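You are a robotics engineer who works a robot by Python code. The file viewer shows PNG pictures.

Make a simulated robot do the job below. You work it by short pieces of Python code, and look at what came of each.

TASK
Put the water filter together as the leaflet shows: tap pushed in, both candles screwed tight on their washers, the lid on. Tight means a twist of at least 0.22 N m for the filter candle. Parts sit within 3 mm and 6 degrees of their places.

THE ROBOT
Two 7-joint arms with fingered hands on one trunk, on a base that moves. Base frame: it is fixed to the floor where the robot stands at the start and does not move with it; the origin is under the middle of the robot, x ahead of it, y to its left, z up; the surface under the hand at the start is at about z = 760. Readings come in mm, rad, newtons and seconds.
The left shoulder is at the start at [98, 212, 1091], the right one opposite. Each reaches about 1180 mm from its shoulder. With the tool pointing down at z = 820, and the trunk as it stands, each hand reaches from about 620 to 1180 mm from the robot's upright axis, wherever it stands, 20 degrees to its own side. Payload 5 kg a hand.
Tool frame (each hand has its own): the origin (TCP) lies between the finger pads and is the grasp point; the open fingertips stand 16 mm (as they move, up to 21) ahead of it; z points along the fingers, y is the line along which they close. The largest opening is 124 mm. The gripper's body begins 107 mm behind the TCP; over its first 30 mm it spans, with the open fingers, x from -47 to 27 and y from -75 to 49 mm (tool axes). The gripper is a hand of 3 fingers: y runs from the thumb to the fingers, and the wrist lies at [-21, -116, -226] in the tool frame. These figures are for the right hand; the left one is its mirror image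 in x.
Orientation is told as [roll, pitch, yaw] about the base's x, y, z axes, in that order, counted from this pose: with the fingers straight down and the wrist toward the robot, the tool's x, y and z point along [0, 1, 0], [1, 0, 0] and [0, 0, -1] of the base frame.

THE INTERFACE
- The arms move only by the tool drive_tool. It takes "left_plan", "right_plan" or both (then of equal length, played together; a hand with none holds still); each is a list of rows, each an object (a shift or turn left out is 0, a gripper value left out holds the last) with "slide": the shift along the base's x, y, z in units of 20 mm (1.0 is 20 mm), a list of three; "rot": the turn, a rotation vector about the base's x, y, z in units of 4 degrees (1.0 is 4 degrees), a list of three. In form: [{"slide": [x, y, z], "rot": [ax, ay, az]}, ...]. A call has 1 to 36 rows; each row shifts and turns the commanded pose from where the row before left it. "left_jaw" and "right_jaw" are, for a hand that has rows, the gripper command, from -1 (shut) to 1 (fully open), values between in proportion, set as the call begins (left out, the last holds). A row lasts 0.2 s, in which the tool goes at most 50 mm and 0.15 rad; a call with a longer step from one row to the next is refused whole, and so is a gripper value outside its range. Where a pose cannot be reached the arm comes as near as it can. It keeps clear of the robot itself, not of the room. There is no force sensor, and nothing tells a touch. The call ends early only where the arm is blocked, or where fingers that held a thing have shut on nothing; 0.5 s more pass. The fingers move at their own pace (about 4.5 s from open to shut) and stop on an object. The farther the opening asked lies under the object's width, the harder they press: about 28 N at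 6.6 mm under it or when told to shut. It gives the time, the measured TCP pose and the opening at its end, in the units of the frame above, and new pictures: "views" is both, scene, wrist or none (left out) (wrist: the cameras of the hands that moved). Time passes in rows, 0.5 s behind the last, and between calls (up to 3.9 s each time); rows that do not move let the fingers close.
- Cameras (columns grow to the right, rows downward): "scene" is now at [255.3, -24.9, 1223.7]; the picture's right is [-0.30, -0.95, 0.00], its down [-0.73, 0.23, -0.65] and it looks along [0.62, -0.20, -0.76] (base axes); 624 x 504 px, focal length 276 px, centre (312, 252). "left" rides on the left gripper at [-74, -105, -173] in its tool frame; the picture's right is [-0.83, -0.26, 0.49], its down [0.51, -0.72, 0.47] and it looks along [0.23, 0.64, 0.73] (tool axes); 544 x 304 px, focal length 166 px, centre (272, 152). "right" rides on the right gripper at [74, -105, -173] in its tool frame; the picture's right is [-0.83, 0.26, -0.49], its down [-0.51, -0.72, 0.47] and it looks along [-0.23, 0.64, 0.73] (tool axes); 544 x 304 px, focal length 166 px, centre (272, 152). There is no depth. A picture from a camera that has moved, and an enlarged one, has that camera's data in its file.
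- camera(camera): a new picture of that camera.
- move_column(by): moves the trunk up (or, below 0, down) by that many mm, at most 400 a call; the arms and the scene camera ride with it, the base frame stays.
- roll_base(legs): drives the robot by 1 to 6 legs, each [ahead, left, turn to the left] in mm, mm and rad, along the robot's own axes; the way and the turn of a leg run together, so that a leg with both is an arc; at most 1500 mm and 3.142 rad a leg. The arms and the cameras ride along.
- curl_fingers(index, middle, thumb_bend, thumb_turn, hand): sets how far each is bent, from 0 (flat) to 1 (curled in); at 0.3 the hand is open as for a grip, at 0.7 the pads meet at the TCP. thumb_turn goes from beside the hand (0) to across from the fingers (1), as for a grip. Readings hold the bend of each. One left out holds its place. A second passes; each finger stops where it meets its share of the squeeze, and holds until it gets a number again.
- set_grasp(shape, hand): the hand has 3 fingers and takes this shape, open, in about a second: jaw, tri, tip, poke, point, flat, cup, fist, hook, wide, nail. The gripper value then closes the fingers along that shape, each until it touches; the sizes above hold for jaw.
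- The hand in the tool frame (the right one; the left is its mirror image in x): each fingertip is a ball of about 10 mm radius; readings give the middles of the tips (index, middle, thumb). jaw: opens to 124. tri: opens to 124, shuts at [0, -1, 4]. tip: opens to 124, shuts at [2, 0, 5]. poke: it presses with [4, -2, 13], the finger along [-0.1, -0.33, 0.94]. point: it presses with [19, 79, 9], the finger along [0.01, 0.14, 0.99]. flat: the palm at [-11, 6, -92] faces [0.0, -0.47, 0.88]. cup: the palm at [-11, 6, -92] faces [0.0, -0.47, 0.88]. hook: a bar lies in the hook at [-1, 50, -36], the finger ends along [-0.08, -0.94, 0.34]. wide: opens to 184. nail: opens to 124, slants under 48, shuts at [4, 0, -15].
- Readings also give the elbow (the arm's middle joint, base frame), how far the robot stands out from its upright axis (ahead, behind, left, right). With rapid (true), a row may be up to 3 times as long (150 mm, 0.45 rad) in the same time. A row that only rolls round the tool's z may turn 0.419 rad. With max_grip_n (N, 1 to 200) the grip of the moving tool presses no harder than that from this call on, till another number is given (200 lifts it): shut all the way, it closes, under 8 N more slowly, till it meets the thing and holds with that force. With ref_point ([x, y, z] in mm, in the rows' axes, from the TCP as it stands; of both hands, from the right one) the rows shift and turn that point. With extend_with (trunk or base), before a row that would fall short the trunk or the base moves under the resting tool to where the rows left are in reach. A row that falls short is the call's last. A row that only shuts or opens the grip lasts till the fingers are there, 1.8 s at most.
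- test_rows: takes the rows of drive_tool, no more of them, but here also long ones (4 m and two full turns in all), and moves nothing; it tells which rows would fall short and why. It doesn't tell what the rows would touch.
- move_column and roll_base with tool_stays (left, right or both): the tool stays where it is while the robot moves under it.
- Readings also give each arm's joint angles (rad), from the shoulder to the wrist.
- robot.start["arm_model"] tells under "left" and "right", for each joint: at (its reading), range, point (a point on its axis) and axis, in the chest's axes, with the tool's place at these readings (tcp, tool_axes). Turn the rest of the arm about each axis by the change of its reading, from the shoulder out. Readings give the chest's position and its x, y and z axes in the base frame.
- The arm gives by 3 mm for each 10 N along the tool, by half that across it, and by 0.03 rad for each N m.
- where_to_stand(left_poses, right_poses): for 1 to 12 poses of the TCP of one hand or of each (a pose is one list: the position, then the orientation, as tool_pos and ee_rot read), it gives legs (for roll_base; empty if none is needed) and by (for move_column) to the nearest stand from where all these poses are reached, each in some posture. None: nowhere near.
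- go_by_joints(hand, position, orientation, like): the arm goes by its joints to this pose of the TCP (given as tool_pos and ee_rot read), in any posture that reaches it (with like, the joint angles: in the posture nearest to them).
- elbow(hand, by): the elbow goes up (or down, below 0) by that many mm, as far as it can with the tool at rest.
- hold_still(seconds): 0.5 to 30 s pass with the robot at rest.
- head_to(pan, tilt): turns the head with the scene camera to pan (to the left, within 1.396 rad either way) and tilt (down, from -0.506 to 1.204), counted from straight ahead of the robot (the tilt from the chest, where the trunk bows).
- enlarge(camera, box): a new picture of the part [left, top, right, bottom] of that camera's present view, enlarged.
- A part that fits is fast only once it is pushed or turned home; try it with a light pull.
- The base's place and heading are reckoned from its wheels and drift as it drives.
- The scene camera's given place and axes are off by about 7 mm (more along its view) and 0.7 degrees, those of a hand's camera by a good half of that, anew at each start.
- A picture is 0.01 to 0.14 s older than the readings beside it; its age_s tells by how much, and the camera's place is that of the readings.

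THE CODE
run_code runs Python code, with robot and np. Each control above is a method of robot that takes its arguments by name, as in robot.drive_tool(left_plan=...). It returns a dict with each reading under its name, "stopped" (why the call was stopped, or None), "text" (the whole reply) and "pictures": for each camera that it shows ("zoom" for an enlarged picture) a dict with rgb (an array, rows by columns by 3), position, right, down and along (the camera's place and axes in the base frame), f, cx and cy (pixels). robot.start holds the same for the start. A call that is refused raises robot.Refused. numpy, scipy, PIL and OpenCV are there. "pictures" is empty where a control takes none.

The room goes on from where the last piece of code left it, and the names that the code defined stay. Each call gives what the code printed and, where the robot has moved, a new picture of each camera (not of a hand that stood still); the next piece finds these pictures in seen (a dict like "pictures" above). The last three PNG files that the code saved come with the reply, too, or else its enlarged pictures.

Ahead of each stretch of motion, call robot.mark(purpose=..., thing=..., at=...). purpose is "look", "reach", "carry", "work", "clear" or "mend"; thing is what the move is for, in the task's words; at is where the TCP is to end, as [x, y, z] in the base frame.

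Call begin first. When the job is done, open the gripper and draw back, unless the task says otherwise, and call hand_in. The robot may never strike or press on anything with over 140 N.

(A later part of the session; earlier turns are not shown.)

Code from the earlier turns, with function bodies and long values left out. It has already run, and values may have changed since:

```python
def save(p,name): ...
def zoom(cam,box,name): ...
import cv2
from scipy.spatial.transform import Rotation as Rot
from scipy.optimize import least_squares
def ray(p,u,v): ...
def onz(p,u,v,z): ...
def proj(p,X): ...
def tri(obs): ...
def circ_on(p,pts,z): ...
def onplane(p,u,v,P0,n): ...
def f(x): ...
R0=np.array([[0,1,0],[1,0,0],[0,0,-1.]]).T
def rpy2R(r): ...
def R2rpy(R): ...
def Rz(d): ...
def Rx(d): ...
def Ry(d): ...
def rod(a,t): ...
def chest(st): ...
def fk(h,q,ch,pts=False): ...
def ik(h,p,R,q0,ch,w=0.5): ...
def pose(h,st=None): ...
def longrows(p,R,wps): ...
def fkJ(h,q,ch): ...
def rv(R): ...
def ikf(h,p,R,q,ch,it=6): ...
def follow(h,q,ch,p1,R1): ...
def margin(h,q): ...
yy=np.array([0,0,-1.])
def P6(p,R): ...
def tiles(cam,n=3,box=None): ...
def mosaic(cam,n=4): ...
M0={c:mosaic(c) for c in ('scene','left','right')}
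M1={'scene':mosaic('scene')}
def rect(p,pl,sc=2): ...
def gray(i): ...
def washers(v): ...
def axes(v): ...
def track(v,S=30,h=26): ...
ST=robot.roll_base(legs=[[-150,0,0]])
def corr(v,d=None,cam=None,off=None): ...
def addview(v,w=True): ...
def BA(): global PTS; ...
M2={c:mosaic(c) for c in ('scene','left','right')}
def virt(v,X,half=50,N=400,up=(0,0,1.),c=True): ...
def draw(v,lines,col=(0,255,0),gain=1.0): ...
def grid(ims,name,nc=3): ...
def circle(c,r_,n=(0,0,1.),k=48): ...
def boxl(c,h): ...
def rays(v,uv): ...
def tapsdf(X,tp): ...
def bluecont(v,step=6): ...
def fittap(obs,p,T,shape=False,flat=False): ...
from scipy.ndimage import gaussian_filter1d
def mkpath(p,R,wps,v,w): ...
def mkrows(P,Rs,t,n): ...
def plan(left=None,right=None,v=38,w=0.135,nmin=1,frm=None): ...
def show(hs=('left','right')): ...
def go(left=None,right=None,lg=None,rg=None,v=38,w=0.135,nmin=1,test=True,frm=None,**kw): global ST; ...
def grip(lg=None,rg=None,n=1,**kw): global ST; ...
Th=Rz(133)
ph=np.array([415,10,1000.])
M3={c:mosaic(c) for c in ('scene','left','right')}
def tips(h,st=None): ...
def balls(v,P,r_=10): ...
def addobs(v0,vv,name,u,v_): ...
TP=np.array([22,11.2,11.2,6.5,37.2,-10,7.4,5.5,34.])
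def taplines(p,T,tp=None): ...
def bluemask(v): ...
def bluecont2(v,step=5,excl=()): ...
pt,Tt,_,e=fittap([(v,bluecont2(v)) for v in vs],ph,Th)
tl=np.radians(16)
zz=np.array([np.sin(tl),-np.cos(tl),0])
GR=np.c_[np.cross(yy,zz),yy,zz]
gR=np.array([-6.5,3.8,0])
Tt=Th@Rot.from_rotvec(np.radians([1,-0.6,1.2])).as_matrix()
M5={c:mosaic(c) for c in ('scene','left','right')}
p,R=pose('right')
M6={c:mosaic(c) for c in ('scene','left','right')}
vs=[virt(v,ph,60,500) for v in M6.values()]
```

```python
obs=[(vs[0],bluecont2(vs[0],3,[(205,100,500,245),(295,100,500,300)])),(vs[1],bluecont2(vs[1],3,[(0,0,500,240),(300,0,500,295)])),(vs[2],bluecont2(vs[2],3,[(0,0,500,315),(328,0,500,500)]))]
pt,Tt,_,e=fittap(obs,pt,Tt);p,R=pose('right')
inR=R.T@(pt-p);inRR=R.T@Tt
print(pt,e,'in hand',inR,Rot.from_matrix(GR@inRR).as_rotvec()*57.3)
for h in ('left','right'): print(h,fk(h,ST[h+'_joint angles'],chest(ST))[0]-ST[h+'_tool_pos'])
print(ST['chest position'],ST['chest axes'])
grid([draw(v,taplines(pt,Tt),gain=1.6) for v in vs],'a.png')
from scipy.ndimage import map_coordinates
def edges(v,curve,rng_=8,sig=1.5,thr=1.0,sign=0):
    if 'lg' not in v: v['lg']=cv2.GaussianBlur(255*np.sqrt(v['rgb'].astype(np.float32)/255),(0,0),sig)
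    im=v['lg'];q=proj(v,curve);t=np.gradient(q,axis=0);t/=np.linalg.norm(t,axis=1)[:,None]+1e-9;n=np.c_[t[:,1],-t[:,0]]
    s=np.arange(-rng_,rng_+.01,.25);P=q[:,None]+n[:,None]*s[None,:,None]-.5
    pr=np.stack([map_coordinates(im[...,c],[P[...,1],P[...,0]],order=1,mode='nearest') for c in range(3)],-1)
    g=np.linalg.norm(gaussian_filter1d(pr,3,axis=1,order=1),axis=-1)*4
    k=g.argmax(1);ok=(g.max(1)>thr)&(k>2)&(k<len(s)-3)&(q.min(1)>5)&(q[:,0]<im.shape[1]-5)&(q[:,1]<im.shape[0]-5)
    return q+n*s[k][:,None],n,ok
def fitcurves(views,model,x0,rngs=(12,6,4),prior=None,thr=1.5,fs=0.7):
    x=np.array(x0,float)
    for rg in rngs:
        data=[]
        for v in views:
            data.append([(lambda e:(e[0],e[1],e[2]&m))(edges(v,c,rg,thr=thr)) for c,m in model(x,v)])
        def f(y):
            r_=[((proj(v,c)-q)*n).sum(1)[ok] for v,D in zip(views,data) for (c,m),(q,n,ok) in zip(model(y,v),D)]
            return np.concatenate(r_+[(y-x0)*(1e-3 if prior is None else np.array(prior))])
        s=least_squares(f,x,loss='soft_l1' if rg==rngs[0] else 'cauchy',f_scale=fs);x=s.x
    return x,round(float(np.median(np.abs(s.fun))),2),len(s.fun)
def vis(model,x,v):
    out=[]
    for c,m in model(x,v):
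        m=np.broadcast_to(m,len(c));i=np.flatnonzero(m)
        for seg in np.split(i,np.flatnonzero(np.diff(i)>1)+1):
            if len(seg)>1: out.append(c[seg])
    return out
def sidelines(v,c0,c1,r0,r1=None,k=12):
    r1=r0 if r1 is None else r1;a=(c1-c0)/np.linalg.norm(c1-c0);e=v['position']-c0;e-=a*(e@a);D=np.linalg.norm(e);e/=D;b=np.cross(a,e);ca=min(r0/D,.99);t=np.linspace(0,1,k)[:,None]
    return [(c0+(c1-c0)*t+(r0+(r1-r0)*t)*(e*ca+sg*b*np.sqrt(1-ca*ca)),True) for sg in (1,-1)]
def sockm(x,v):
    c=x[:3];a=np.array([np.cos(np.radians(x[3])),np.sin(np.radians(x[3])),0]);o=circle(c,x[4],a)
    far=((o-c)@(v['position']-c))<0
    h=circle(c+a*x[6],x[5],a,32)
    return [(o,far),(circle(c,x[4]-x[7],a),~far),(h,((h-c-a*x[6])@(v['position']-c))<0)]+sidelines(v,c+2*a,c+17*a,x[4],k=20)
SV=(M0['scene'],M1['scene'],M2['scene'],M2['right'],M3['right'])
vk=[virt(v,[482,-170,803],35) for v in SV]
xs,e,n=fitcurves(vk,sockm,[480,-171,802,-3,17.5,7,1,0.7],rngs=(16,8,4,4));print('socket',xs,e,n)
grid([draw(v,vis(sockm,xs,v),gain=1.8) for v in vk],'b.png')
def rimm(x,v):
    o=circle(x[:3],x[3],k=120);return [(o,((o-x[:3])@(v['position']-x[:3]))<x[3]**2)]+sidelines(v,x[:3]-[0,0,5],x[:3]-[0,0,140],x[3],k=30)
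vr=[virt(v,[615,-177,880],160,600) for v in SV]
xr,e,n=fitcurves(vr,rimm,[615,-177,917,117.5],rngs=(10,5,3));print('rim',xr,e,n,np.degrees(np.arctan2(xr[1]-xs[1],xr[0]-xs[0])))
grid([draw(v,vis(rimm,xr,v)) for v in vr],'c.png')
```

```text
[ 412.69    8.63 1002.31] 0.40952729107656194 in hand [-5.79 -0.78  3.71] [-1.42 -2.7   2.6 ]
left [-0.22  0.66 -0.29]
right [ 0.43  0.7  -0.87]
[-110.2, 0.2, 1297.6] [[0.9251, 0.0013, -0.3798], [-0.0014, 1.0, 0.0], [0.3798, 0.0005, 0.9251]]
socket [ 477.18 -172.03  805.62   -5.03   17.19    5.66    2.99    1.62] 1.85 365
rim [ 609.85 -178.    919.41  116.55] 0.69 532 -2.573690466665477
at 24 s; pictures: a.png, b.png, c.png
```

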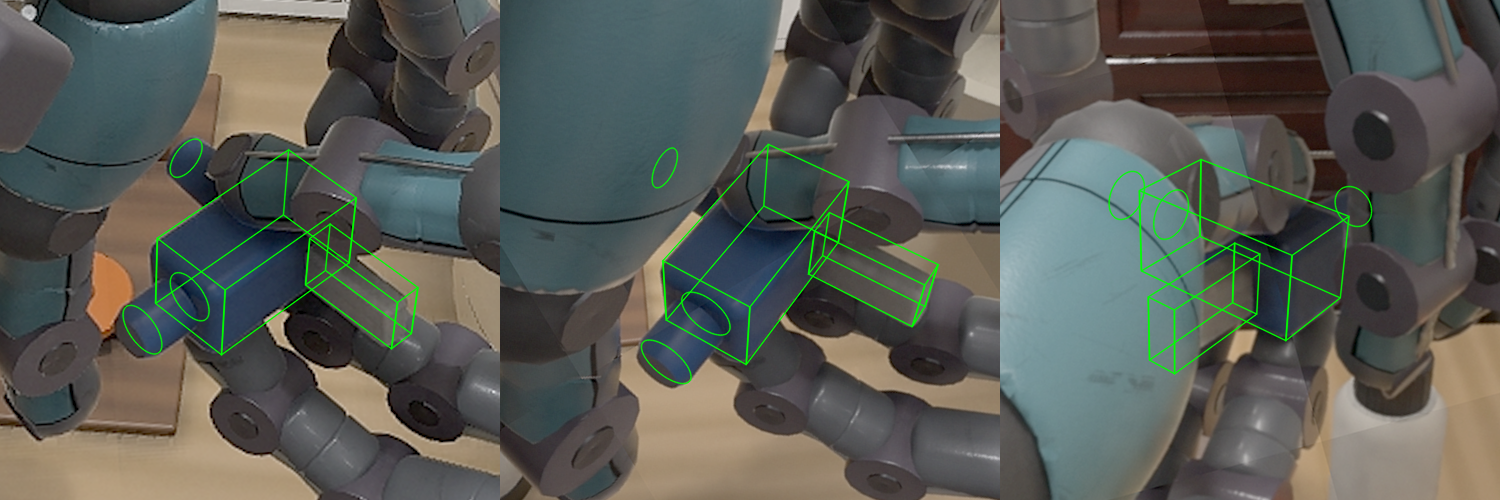

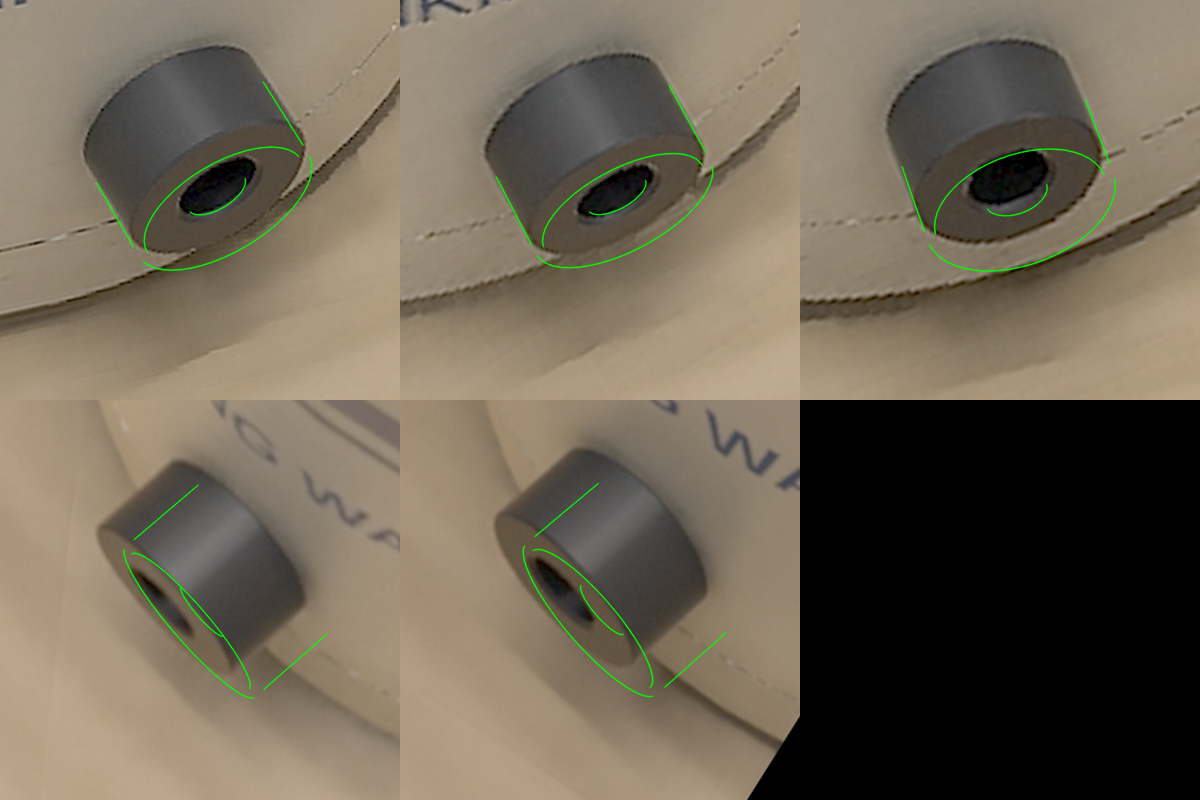

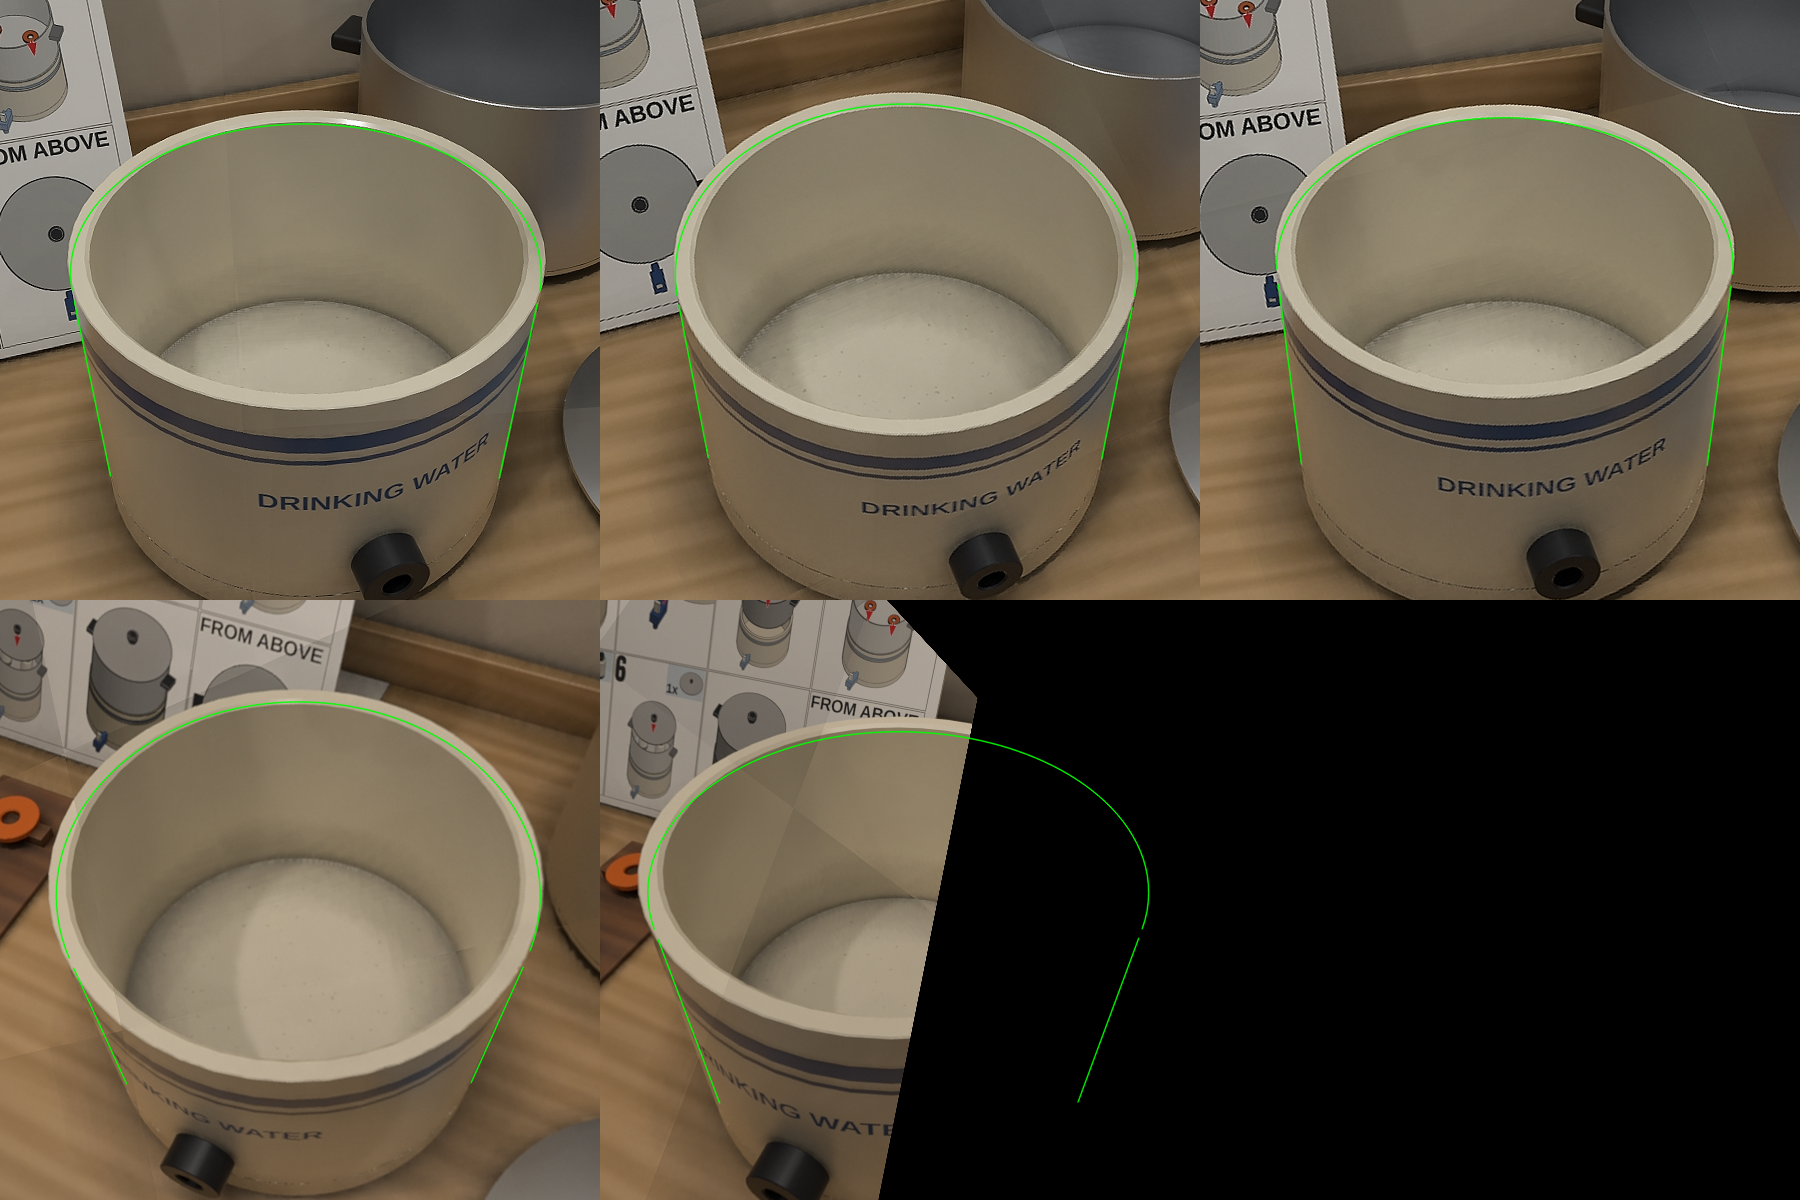

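```python
h0=tri([(v,*uv) for v,uv in zip(vk,[(218,186),(218,191),(209,180),(165,202),(167,190)])]);print(h0)
xs,e,n=fitcurves(vk,sockm,[*h0[0],-3,17.5,7,1,0.7],rngs=(8,5,4,4));print('socket',xs,e,n)
grid([draw(v,vis(sockm,xs,v),gain=1.8) for v in vk],'b.png')
def rimm(x,v):
    o=circle(x[:3],x[3],k=120);return [(o,True)]+sidelines(v,x[:3]-[0,0,5],x[:3]-[0,0,140],x[3],k=30)
xr,e,n=fitcurves(vr,rimm,[612,-177,925,117],rngs=(6,4,3));print('rim',xr,e,n,np.degrees(np.arctan2(xr[1]-xs[1],xr[0]-xs[0])))
grid([cv2.resize(draw(v,vis(rimm,xr,v)),(450,450),interpolation=cv2.INTER_AREA) for v in vr],'c.png')
```

```text
(array([ 474.56, -169.08,  818.18]), [0.1, 0.3, 0.3, 0.3, 0.2])
socket [ 473.96 -168.76  818.54   -4.02   16.76    7.16    0.75   -0.21] 0.75 532
rim [ 607.72 -177.33  930.24  116.04] 0.25 825 -3.666892521537717
at 24 s; pictures: b.png, c.png
```

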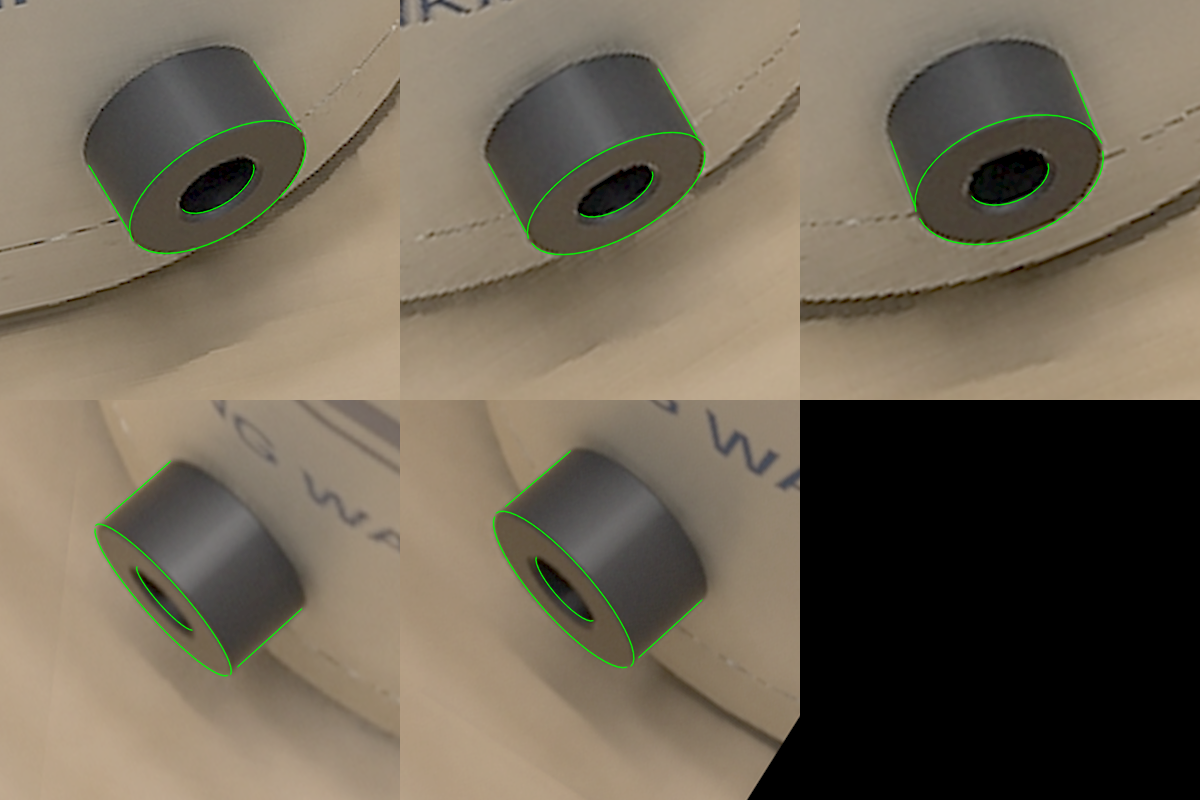

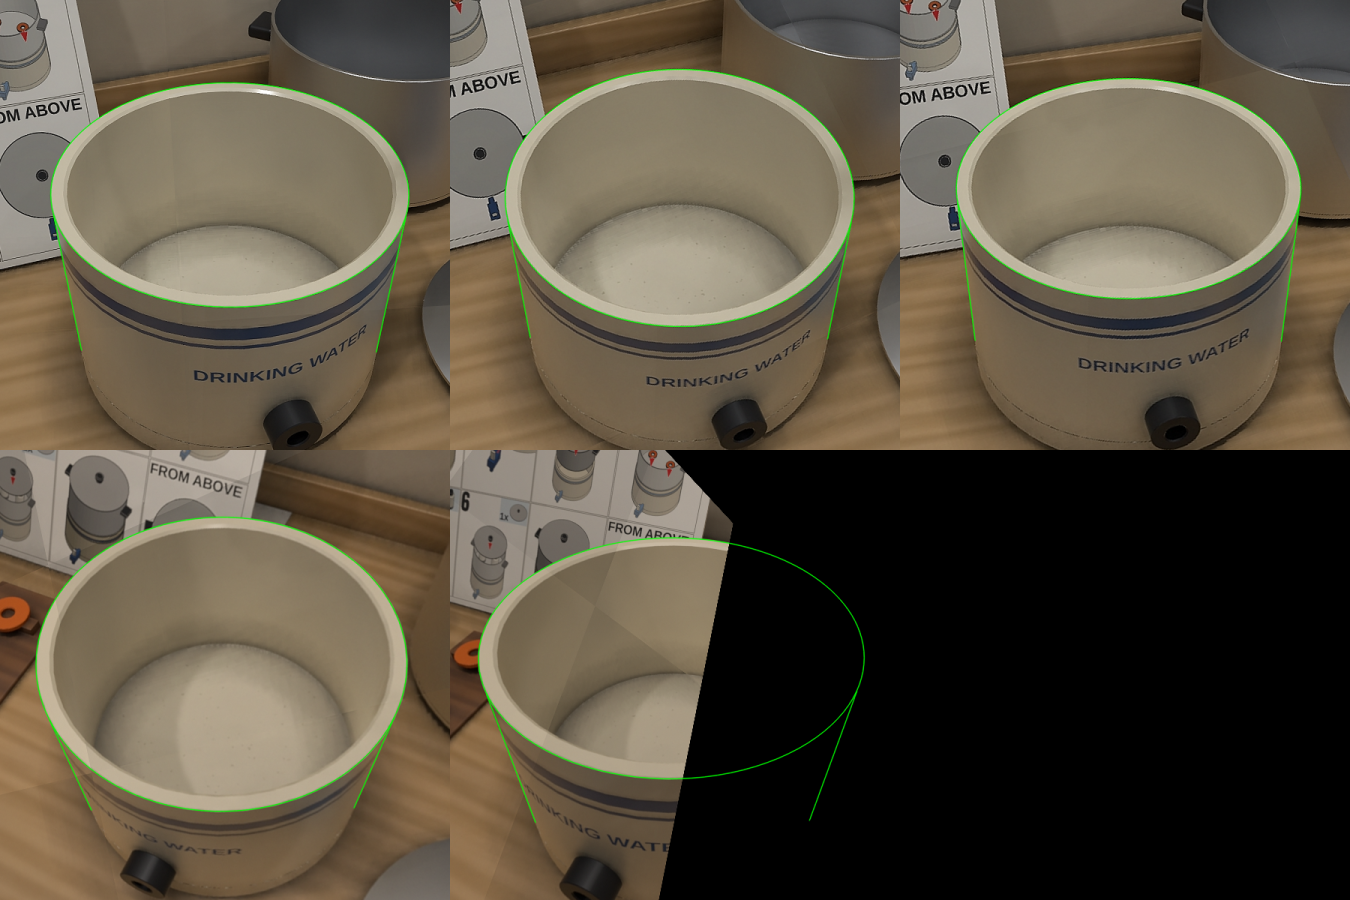

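```python
LOG=[]
def run(pl,lg=None,rg=None,test=True,**kw):
    global ST
    n=max(len(x) for x in pl.values());pl={k:x+[{}]*(n-len(x)) for k,x in pl.items()}
    for k in range(0,n,36):
        part={a:b[k:k+36] for a,b in pl.items()}
        if test:
            t=robot.test_rows(**part)['text']
            if 'fall short' in t: print('NOT RUN',t);raise RuntimeError('short')
        if lg is not None: part['left_jaw']=float(np.clip(lg/62-1,-1,1))
        if rg is not None: part['right_jaw']=float(np.clip(rg/62-1,-1,1))
        s0=ST;ST=robot.drive_tool(**part,**kw);LOG.append((s0,part,ST))
        for h in ('left','right'):
            if h+'_plan' in part:
                d=20*np.sum([r_.get('slide',[0,0,0]) for r_ in part[h+'_plan']],0)
                print(h,'asked',d,'read',pose(h)[0]-pose(h,s0)[0],'joints',fkp(h)[0]-fkp(h,s0)[0])
        if ST['stopped']: break
    show([k[:-5] for k in pl])
    if ST['stopped']: print(ST['text'][:600]);raise RuntimeError('stopped')
def fkp(h,st=None):
    st=st or ST;return fk(h,st[h+'_joint angles'],chest(st))
def go(left=None,right=None,lg=None,rg=None,v=38,w=0.135,nmin=1,test=True,frm=None,**kw):
    run(plan(left,right,v,w,nmin,frm),lg,rg,test,**kw)
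ST6=ST
SOCK=xs[:3].copy();CROCK=xr[:3].copy();Tfin=Rz(-3.7)@Rx(90);sdir=Tfin[:,0]
inRR=GR.T@Rot.from_rotvec(np.radians([-1,-1.5,2])).as_matrix()
Rt=Tfin@inRR.T;pre=SOCK-sdir*(37.2+8)-Rt@inR
p,R=pose('right');pl_,Rl=pose('left')
az=np.radians(100);rimp=CROCK+[110.5*np.cos(az),110.5*np.sin(az),-10]
robot.mark(purpose='carry',thing='tap',at=pre.tolist())
A=plan(right=[(p+Tt[:,1]*62,None),(pre-sdir*16+[0,8,25],Rt),(pre,None)],v=28)
B=plan(left=[(rimp+[0,0,50],Rz(-80)@R0),(rimp,None)],v=18)
print(len(A['right_plan']),len(B['left_plan']))
B['left_plan']=[{}]*6+B['left_plan']
run({**A,**B},lg=30)
M7={c:mosaic(c) for c in ('scene','left','right')};ST7=ST
p,R=pose('right')
vs=[virt(v,SOCK-sdir*20,55,500) for v in M7.values()]
grid([draw(v,taplines(p+R@inR,R@inRR)+vis(sockm,xs,v),gain=1.6) for v in vs]+[draw(v,[],gain=1.6) for v in vs],'a.png')
```

```text
24 15
left asked [180.23 -82.01 -84.56] read [180.3 -80.6 -84.9] joints [179.96 -81.11 -84.12]
right asked [   6.57 -167.35 -180.75] read [   5.7 -166.3 -183.3] joints [   5.8  -167.54 -181.42]
t 29.4 stopped None
right [421.5, -163.8, 818.2] [-14.27  -0.92  88.18] gap 17.8 [[8.9, 18.5, 5.6], [-15.4, 18.9, 3.2], [-0.3, -20.6, 2.9]] 
   q [0.503, 0.335, -0.07, 2.047, -2.175, 1.653, 1.95] elb [-2.2, -364.8, 842.9]
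left [588.6, -67.1, 919.9] [ -0.11   0.23 -80.1 ] gap 29.3 [[-8.3, 24.1, 4.9], [16.5, 24.2, 5.2], [-0.3, -26.5, 3.6]] 
   q [1.452, 0.435, -1.122, 1.525, 1.388, -1.171, -0.489] elb [307.5, 383.4, 1087.9]
at 29 s; pictures: scene, right, left, a.png
```

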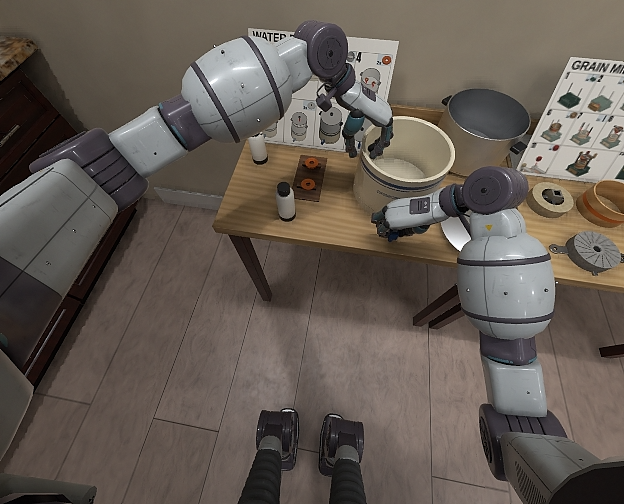

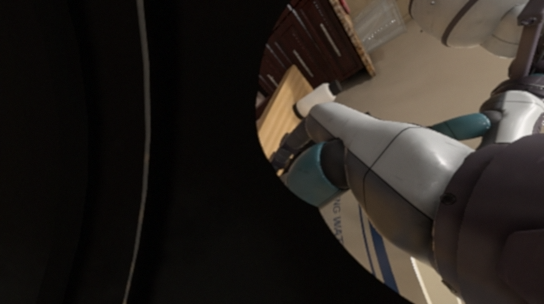

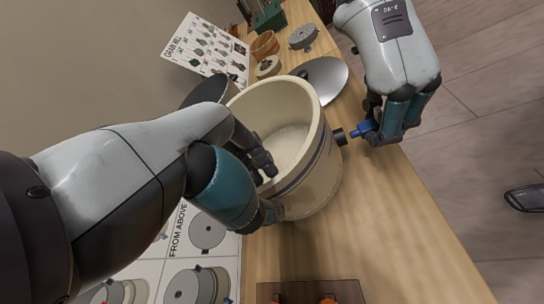

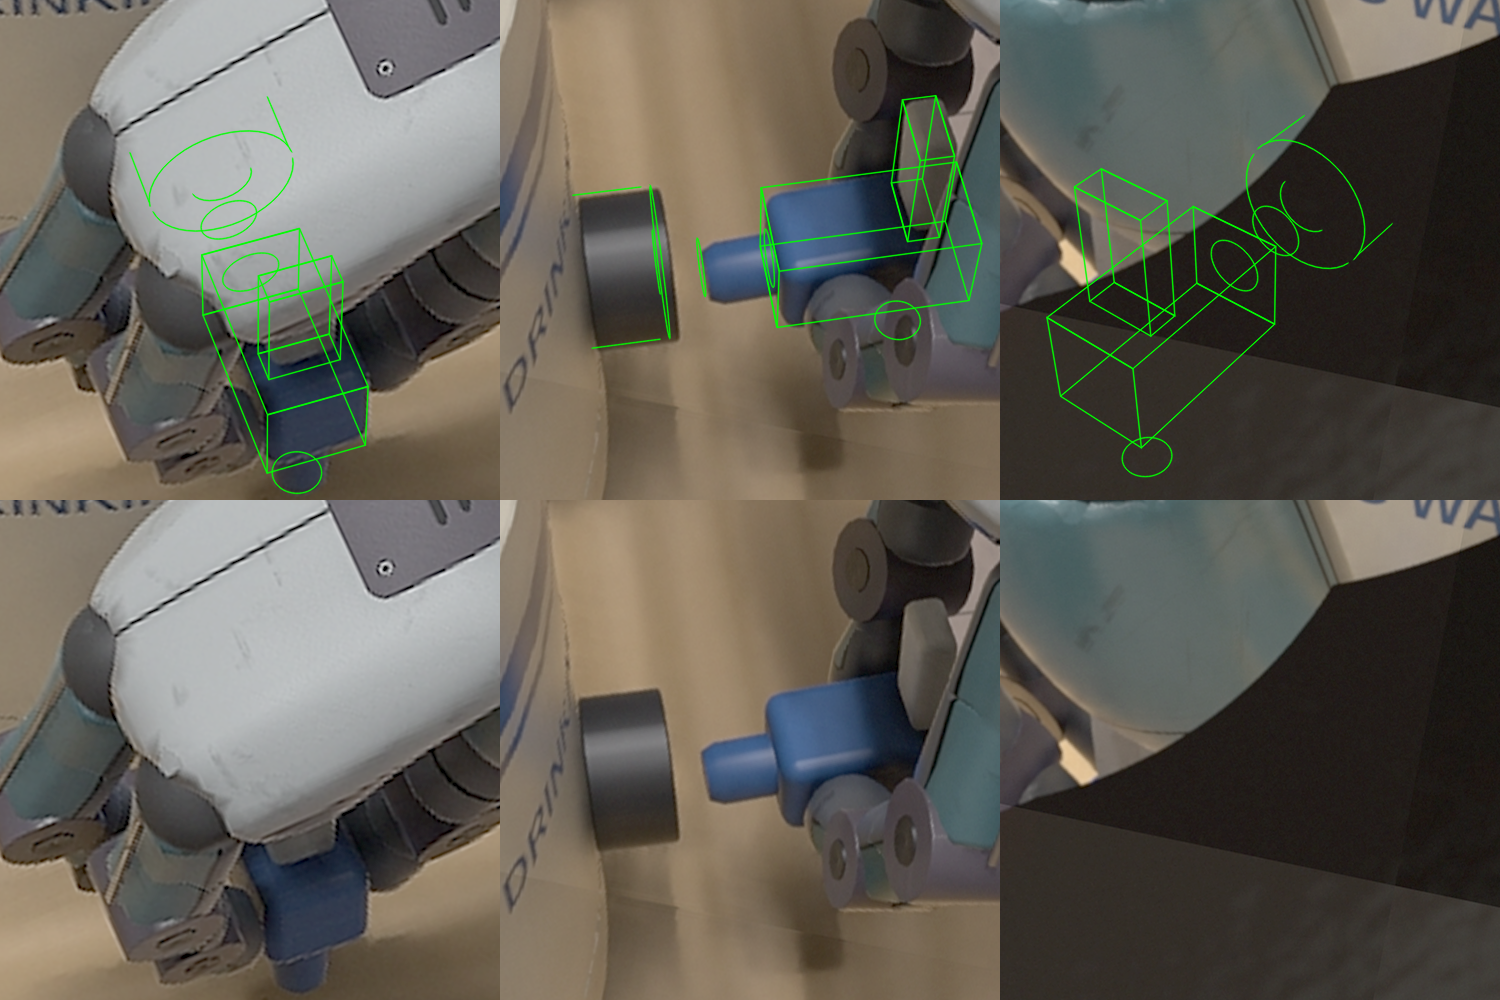

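```python
def grip(lg=None,rg=None,n=1,**kw):
    pl={}
    if lg is not None: pl['left_plan']=[{}]*n
    if rg is not None: pl['right_plan']=[{}]*n
    run(pl,lg,rg,False,**kw)
robot.mark(purpose='reach',thing='crock',at=ST['left_tool_pos'])
grip(lg=0,max_grip_n=18)
M8={c:mosaic(c) for c in ('scene','left')};ST8=ST
for v,v0 in zip(vk,SV):
    x_,e,n=fitcurves([v],sockm,xs,rngs=(6,4),prior=[.3,.3,.3,100,100,100,100,100]);v0['obs']['sock']=proj(corr(v0),x_[:3])
for v0 in M8.values(): addview(v0)
v=virt(M8['left'],SOCK,35)
def sockm2(x,v): return sockm(x,v)[:1]+sockm(x,v)[3:]
x_,e,n=fitcurves([v],sockm2,xs,rngs=(14,6,4),prior=[.3,.3,.3,100,100,100,100,100]);print(x_);M8['left']['obs']['sock']=proj(corr(M8['left']),x_[:3])
SD=np.r_[.8,.8,.8,.002,.002,.002]
BA()
SOCK=PTS['sock'];xs[:3]=SOCK
print(pose('right')[0],fkp('right')[0],pose('right',ST6)[0],fkp('right',ST6)[0])
p,R=pose('right')
vs=[virt(v,SOCK-sdir*25,55,600) for v in M8.values()]
grid([draw(v,taplines(p+R@inR,R@inRR)+vis(sockm,xs,v),gain=1.6) for v in vs]+[draw(v,[],gain=1.6) for v in vs],'a.png',2)
```

```text
left asked [0 0 0] read [-1.  -1.3 -0.2] joints [-0.31 -0.9  -1.47]
t 31.1 stopped None
left [587.6, -68.4, 919.7] [ -0.11   0.23 -80.1 ] gap 4.9 [[-8.1, 9.3, 5.2], [15.0, 12.5, 4.2], [-0.1, -12.6, 2.7]] 
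   q [1.45, 0.435, -1.122, 1.525, 1.388, -1.169, -0.49] elb [307.3, 382.6, 1086.5]
scene 21 []
left 10 []
[ 471.63 -167.29  818.75   -4.02   16.76    7.16    0.75   -0.21]
scene [ 4.05 -2.7  -2.71] [ 0.27 -0.23 -0.13] sd [0.91 1.03 1.42]
left [ 0.99 -2.47  5.75] [ 0.14 -0.18  0.23] sd [0.67 0.74 0.94]
right [-0.26 -0.25 -3.27] [-0.11  0.04  0.12] sd [0.69 0.62 0.97]
off {0: array([ 1.59, -0.5 , -0.04]), 1: array([0., 0., 0.])}
view devs [0.7 0.2 0.7 1.4 0.9 1.4 0.8 0.1 1.4 0.9 0.2 1.1 0.2 2.3] rms [0.11 0.08 0.13 0.13 0.11 0.15 0.12 0.1  0.21 0.14 0.1  0.15 0.12 0.17]
sock [ 473.91 -168.27  818.68] [0.69 0.64 0.95]
tap0 [504.67 220.88 773.35] [0.58 0.59 1.09]
w1 [590.36  76.18 779.8 ] [0.6  0.55 1.02]
w2 [678.72  74.42 779.93] [0.66 0.59 1.04]
[ 421.5 -164.3  818.2] [ 421.69 -164.6   818.79] [ 415.8    2.5 1001.5] [ 416.23    3.2  1000.63]
at 31 s; pictures: scene, left, a.png
```

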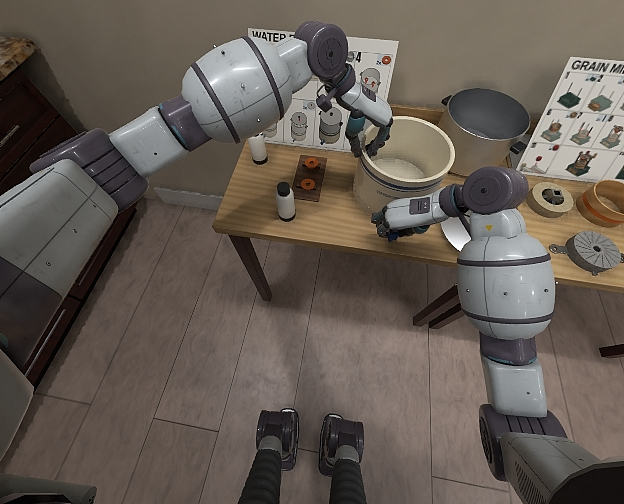

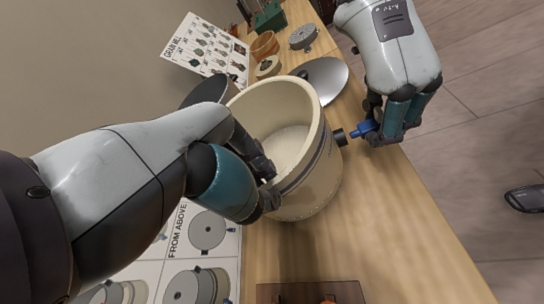

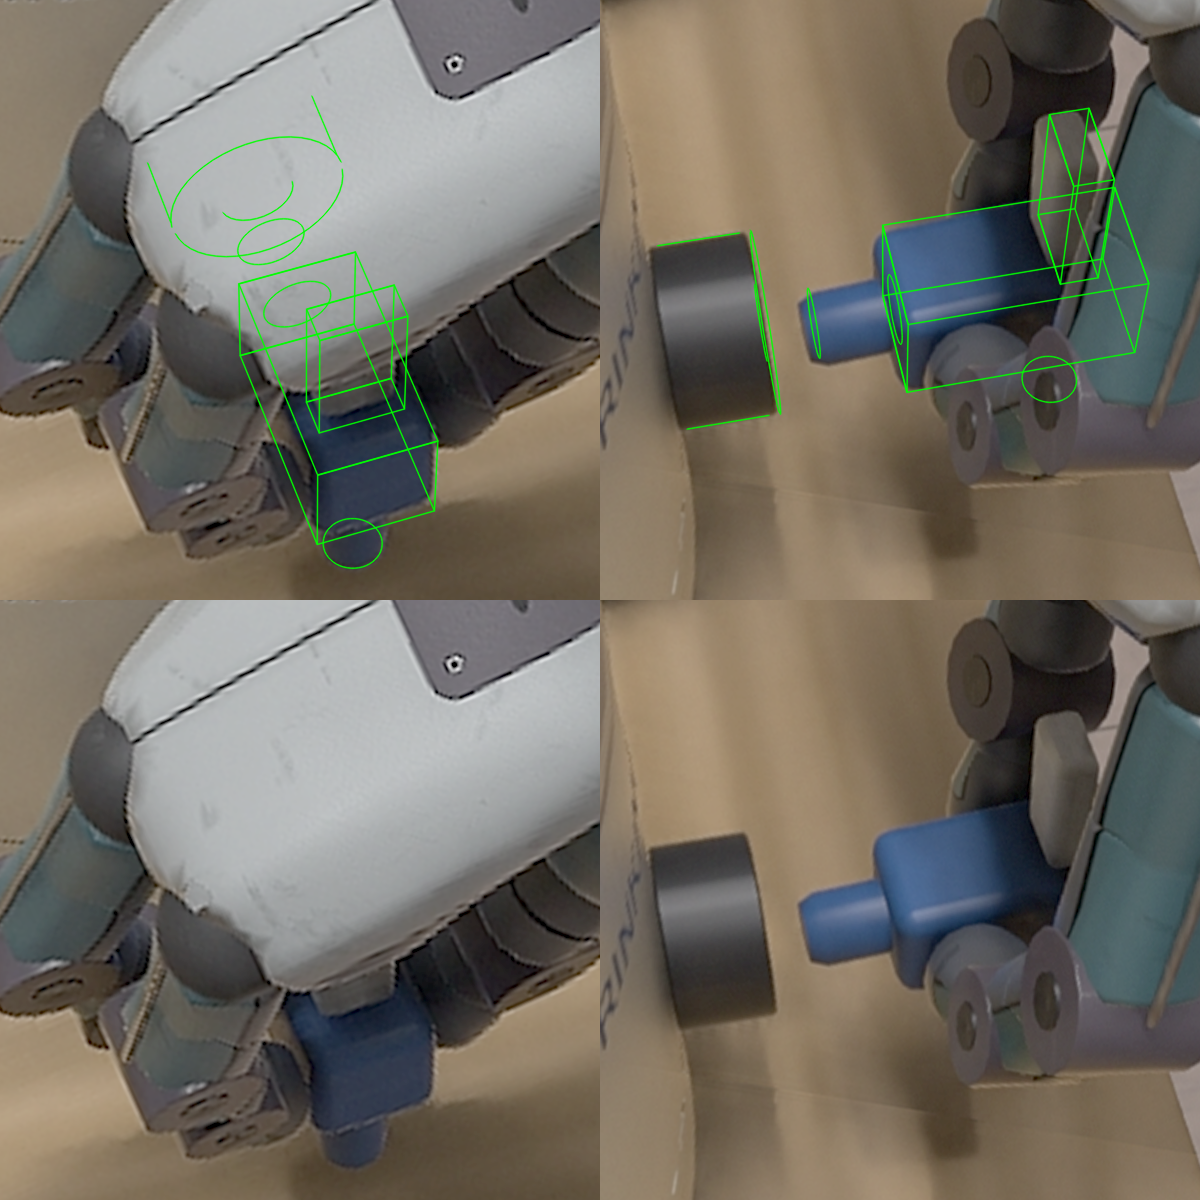

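```python
def tapsdf(X,tp):
    q=np.abs(X)-(tp[:3]-2.5);b=np.linalg.norm(np.maximum(q,0),axis=-1)+np.minimum(q.max(-1),0)-2.5
    rad=np.hypot(X[...,1],X[...,2])-tp[3]+0.5*np.clip(X[...,0]-(tp[4]-3),0,5)
    st=np.maximum(rad,np.maximum(X[...,0]-tp[4],-X[...,0]))
    rr=tp[6]+(tp[7]-tp[6])*(-X[...,1]-11)/25
    sp=np.maximum(np.hypot(X[...,0]-tp[5],X[...,2])-rr,np.maximum(-X[...,1]-tp[8],X[...,1]))
    return np.minimum(b,np.minimum(st,sp))
obs=[(vs[0],bluecont2(vs[0],3,[(0,0,600,445),(0,0,305,600)])),(vs[1],bluecont2(vs[1],3,[(425,0,600,600),(322,290,600,600)]))]
pt2,Tt2,_,e=fittap(obs,p+R@inR,R@inRR)
print(e,'rot err (s,u,w)',Rot.from_matrix(Tfin.T@Tt2).as_rotvec()*57.3,'tip',(pt2+Tt2[:,0]*37.2-SOCK)@Tfin,'centre',(pt2-SOCK)@Tfin)
p6,R6=fkp('right',ST6);p8,R8=fkp('right')
ptk=p8+R8@R6.T@(pt-p6);Tk=R8@R6.T@Tt
print('from hand-over','rot',Rot.from_matrix(Tfin.T@Tk).as_rotvec()*57.3,'tip',(ptk+Tk[:,0]*37.2-SOCK)@Tfin,(ptk-SOCK)@Tfin)
def moved(v,pa,Ra,pb,Rb):
    W=Rb@Ra.T;o=dict(v);o['position']=pb+W@(v['position']-pa)
    for k in ('right','down','along'): o[k]=W@v[k]
    return o
v6=[moved(virt(v,ph,60,500),p6,R6,p8,R8) for v in M6.values()]
def bluecont3(v,step,excl):
    P=bluecont(dict(v,thr=3),step)
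    for l,t,r_,b in excl: P=P[~((P[:,0]>l)&(P[:,0]<r_)&(P[:,1]>t)&(P[:,1]<b))]
    return P
o6=[(v6[0],bluecont2(v6[0],3,[(205,100,500,245),(295,100,500,300),(0,305,160,500)])),(v6[1],bluecont2(v6[1],3,[(0,0,500,240),(300,0,500,295),(0,338,195,500)]))]
pt3,Tt3,_,e=fittap(obs+o6,pt2,Tt2)
print(e,'all: rot',Rot.from_matrix(Tfin.T@Tt3).as_rotvec()*57.3,'tip',(pt3+Tt3[:,0]*37.2-SOCK)@Tfin,'centre',(pt3-SOCK)@Tfin)
grid([cv2.resize(draw(v,taplines(pt3,Tt3),gain=1.6),(500,500),interpolation=cv2.INTER_AREA) for v in vs+v6],'a.png',3)
```

```text
0.27201840499316665 rot err (s,u,w) [ 2.05  2.64 -1.15] tip [-7.57 -2.71 -1.41] centre [-44.73  -1.99   0.32]
from hand-over rot [-0.43 -0.87  0.89] tip [-8.77 -0.7   1.68] [-45.96  -1.28   1.12]
0.38290787862861464 all: rot [ 0.11  3.27 -0.84] tip [-7.76 -2.36 -1.71] centre [-44.89  -1.82   0.42]
at 31 s; pictures: a.png
```

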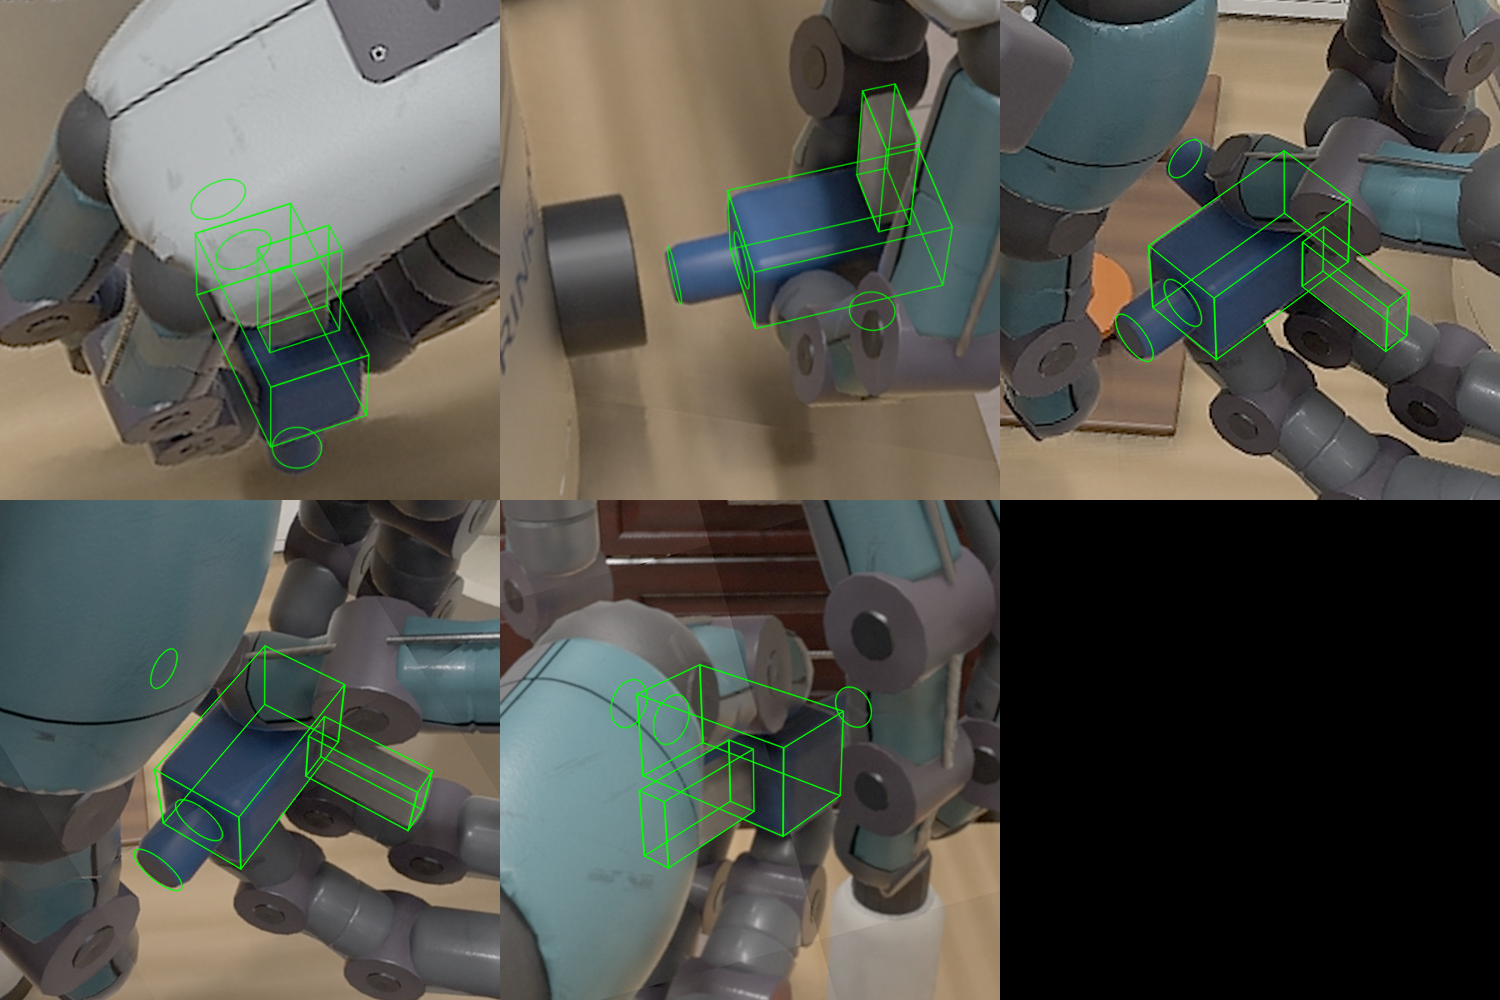

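```python
tip=pt3+Tt3[:,0]*37.2
p,R=pose('right');W=Rot.from_rotvec(Tfin@np.radians([-0.4,-2.7,0.8])).as_matrix()
newtip=SOCK-sdir*1.5
robot.mark(purpose='work',thing='tap',at=(p+sdir*23).tolist())
go(right=[(newtip+W@(p-tip),W@R)],nmin=2)
def meastap(pg,Tg):
    global M8,vs
    M8={c:mosaic(c) for c in ('scene','left')}
    v=virt(M8['left'],SOCK,35);x_,e,n=fitcurves([v],sockm2,xs,rngs=(14,6,4),prior=[.3,.3,.3,100,100,100,100,100])
    vs=[virt(v,pg+sdir*20,55,600) for v in M8.values()];vs[1]['position']=vs[1]['position']+SOCK-x_[:3]
    obs=[(vs[0],bluecont2(vs[0],3,[(0,0,600,445),(0,0,305,600)])),(vs[1],bluecont2(vs[1],3,[(425,0,600,600),(322,290,600,600),(0,0,proj(vs[1],SOCK)[0]+10,600)]))]
    a,T,_,e=fittap(obs,pg,Tg)
    print(round(e,2),'sockshift',x_[:3]-SOCK,'rot err (s,u,w)',Rot.from_matrix(Tfin.T@T).as_rotvec()*57.3,'tip',(a+T[:,0]*37.2-SOCK)@Tfin,'centre',(a-SOCK)@Tfin)
    grid([draw(v,taplines(a,T)+vis(sockm,xs,v),gain=1.6) for v in vs]+[draw(vs[1],[],gain=1.6)],'a.png',3)
    return a,T
a,T=meastap(SOCK-sdir*38.7,Tfin)
```

```text
right asked [6.24 0.02 1.74] read [ 6.8 -0.1  2.6] joints [ 6.27 -0.65  1.82]
t 31.8 stopped None
right [428.3, -164.4, 820.8] [-14.95  -0.57  85.31] gap 17.8 [[8.9, 18.5, 5.6], [-15.4, 18.9, 3.2], [-0.3, -20.6, 2.9]] 
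   q [0.501, 0.325, -0.068, 2.056, -2.215, 1.635, 1.981] elb [-4.4, -361.6, 843.0]
0.38 sockshift [-1.4   0.49 -0.84] rot err (s,u,w) [-2.26 -0.03 -1.6 ] tip [-1.89 -1.01  0.67] centre [-39.08   0.03   0.63]
at 32 s; pictures: scene, right, a.png
```

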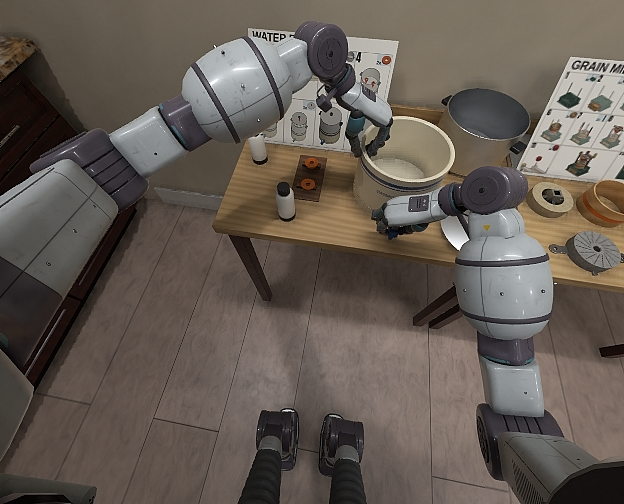

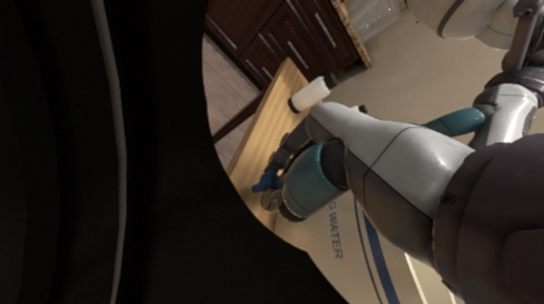

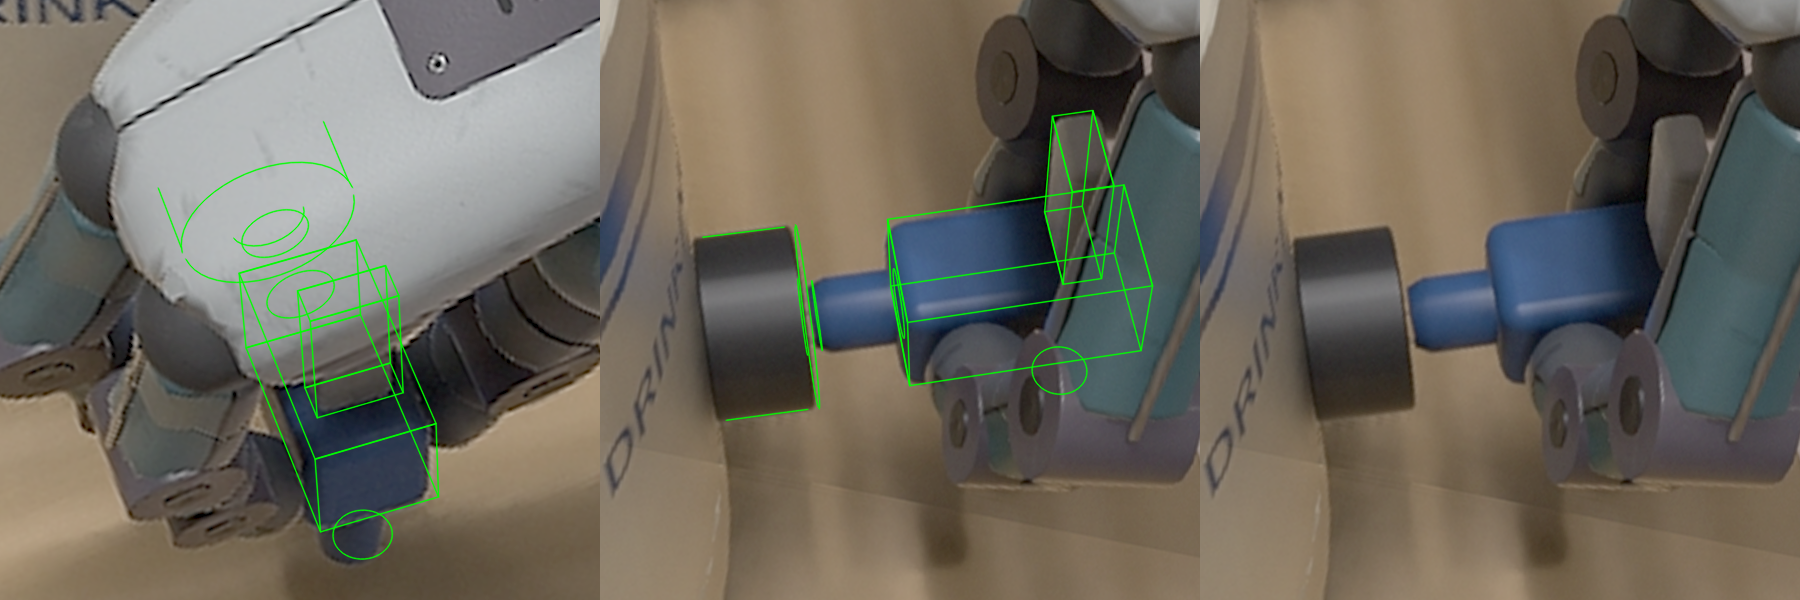

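```python
p,R=pose('right')
go(right=[(p+sdir*10,None)],v=3.4)
a,T=meastap(SOCK-sdir*29,Tfin)
```

```text
right asked [ 9.98 -0.65  0.  ] read [ 8.8 -0.9  1.1] joints [ 8.78 -0.7  -0.44]
t 32.8 stopped None
right [437.1, -165.3, 821.9] [-14.84  -0.63  85.49] gap 17.8 [[8.9, 18.5, 5.6], [-15.4, 18.9, 3.2], [1.2, -19.5, 2.7]] 
   q [0.518, 0.325, -0.073, 2.035, -2.215, 1.632, 1.976] elb [3.0, -360.8, 844.2]
0.27 sockshift [-1.3   0.43 -0.88] rot err (s,u,w) [ 0.83 -1.22 -1.07] tip [ 7.11 -0.49  0.29] centre [-30.07   0.21  -0.5 ]
at 33 s; pictures: scene, right, a.png
```

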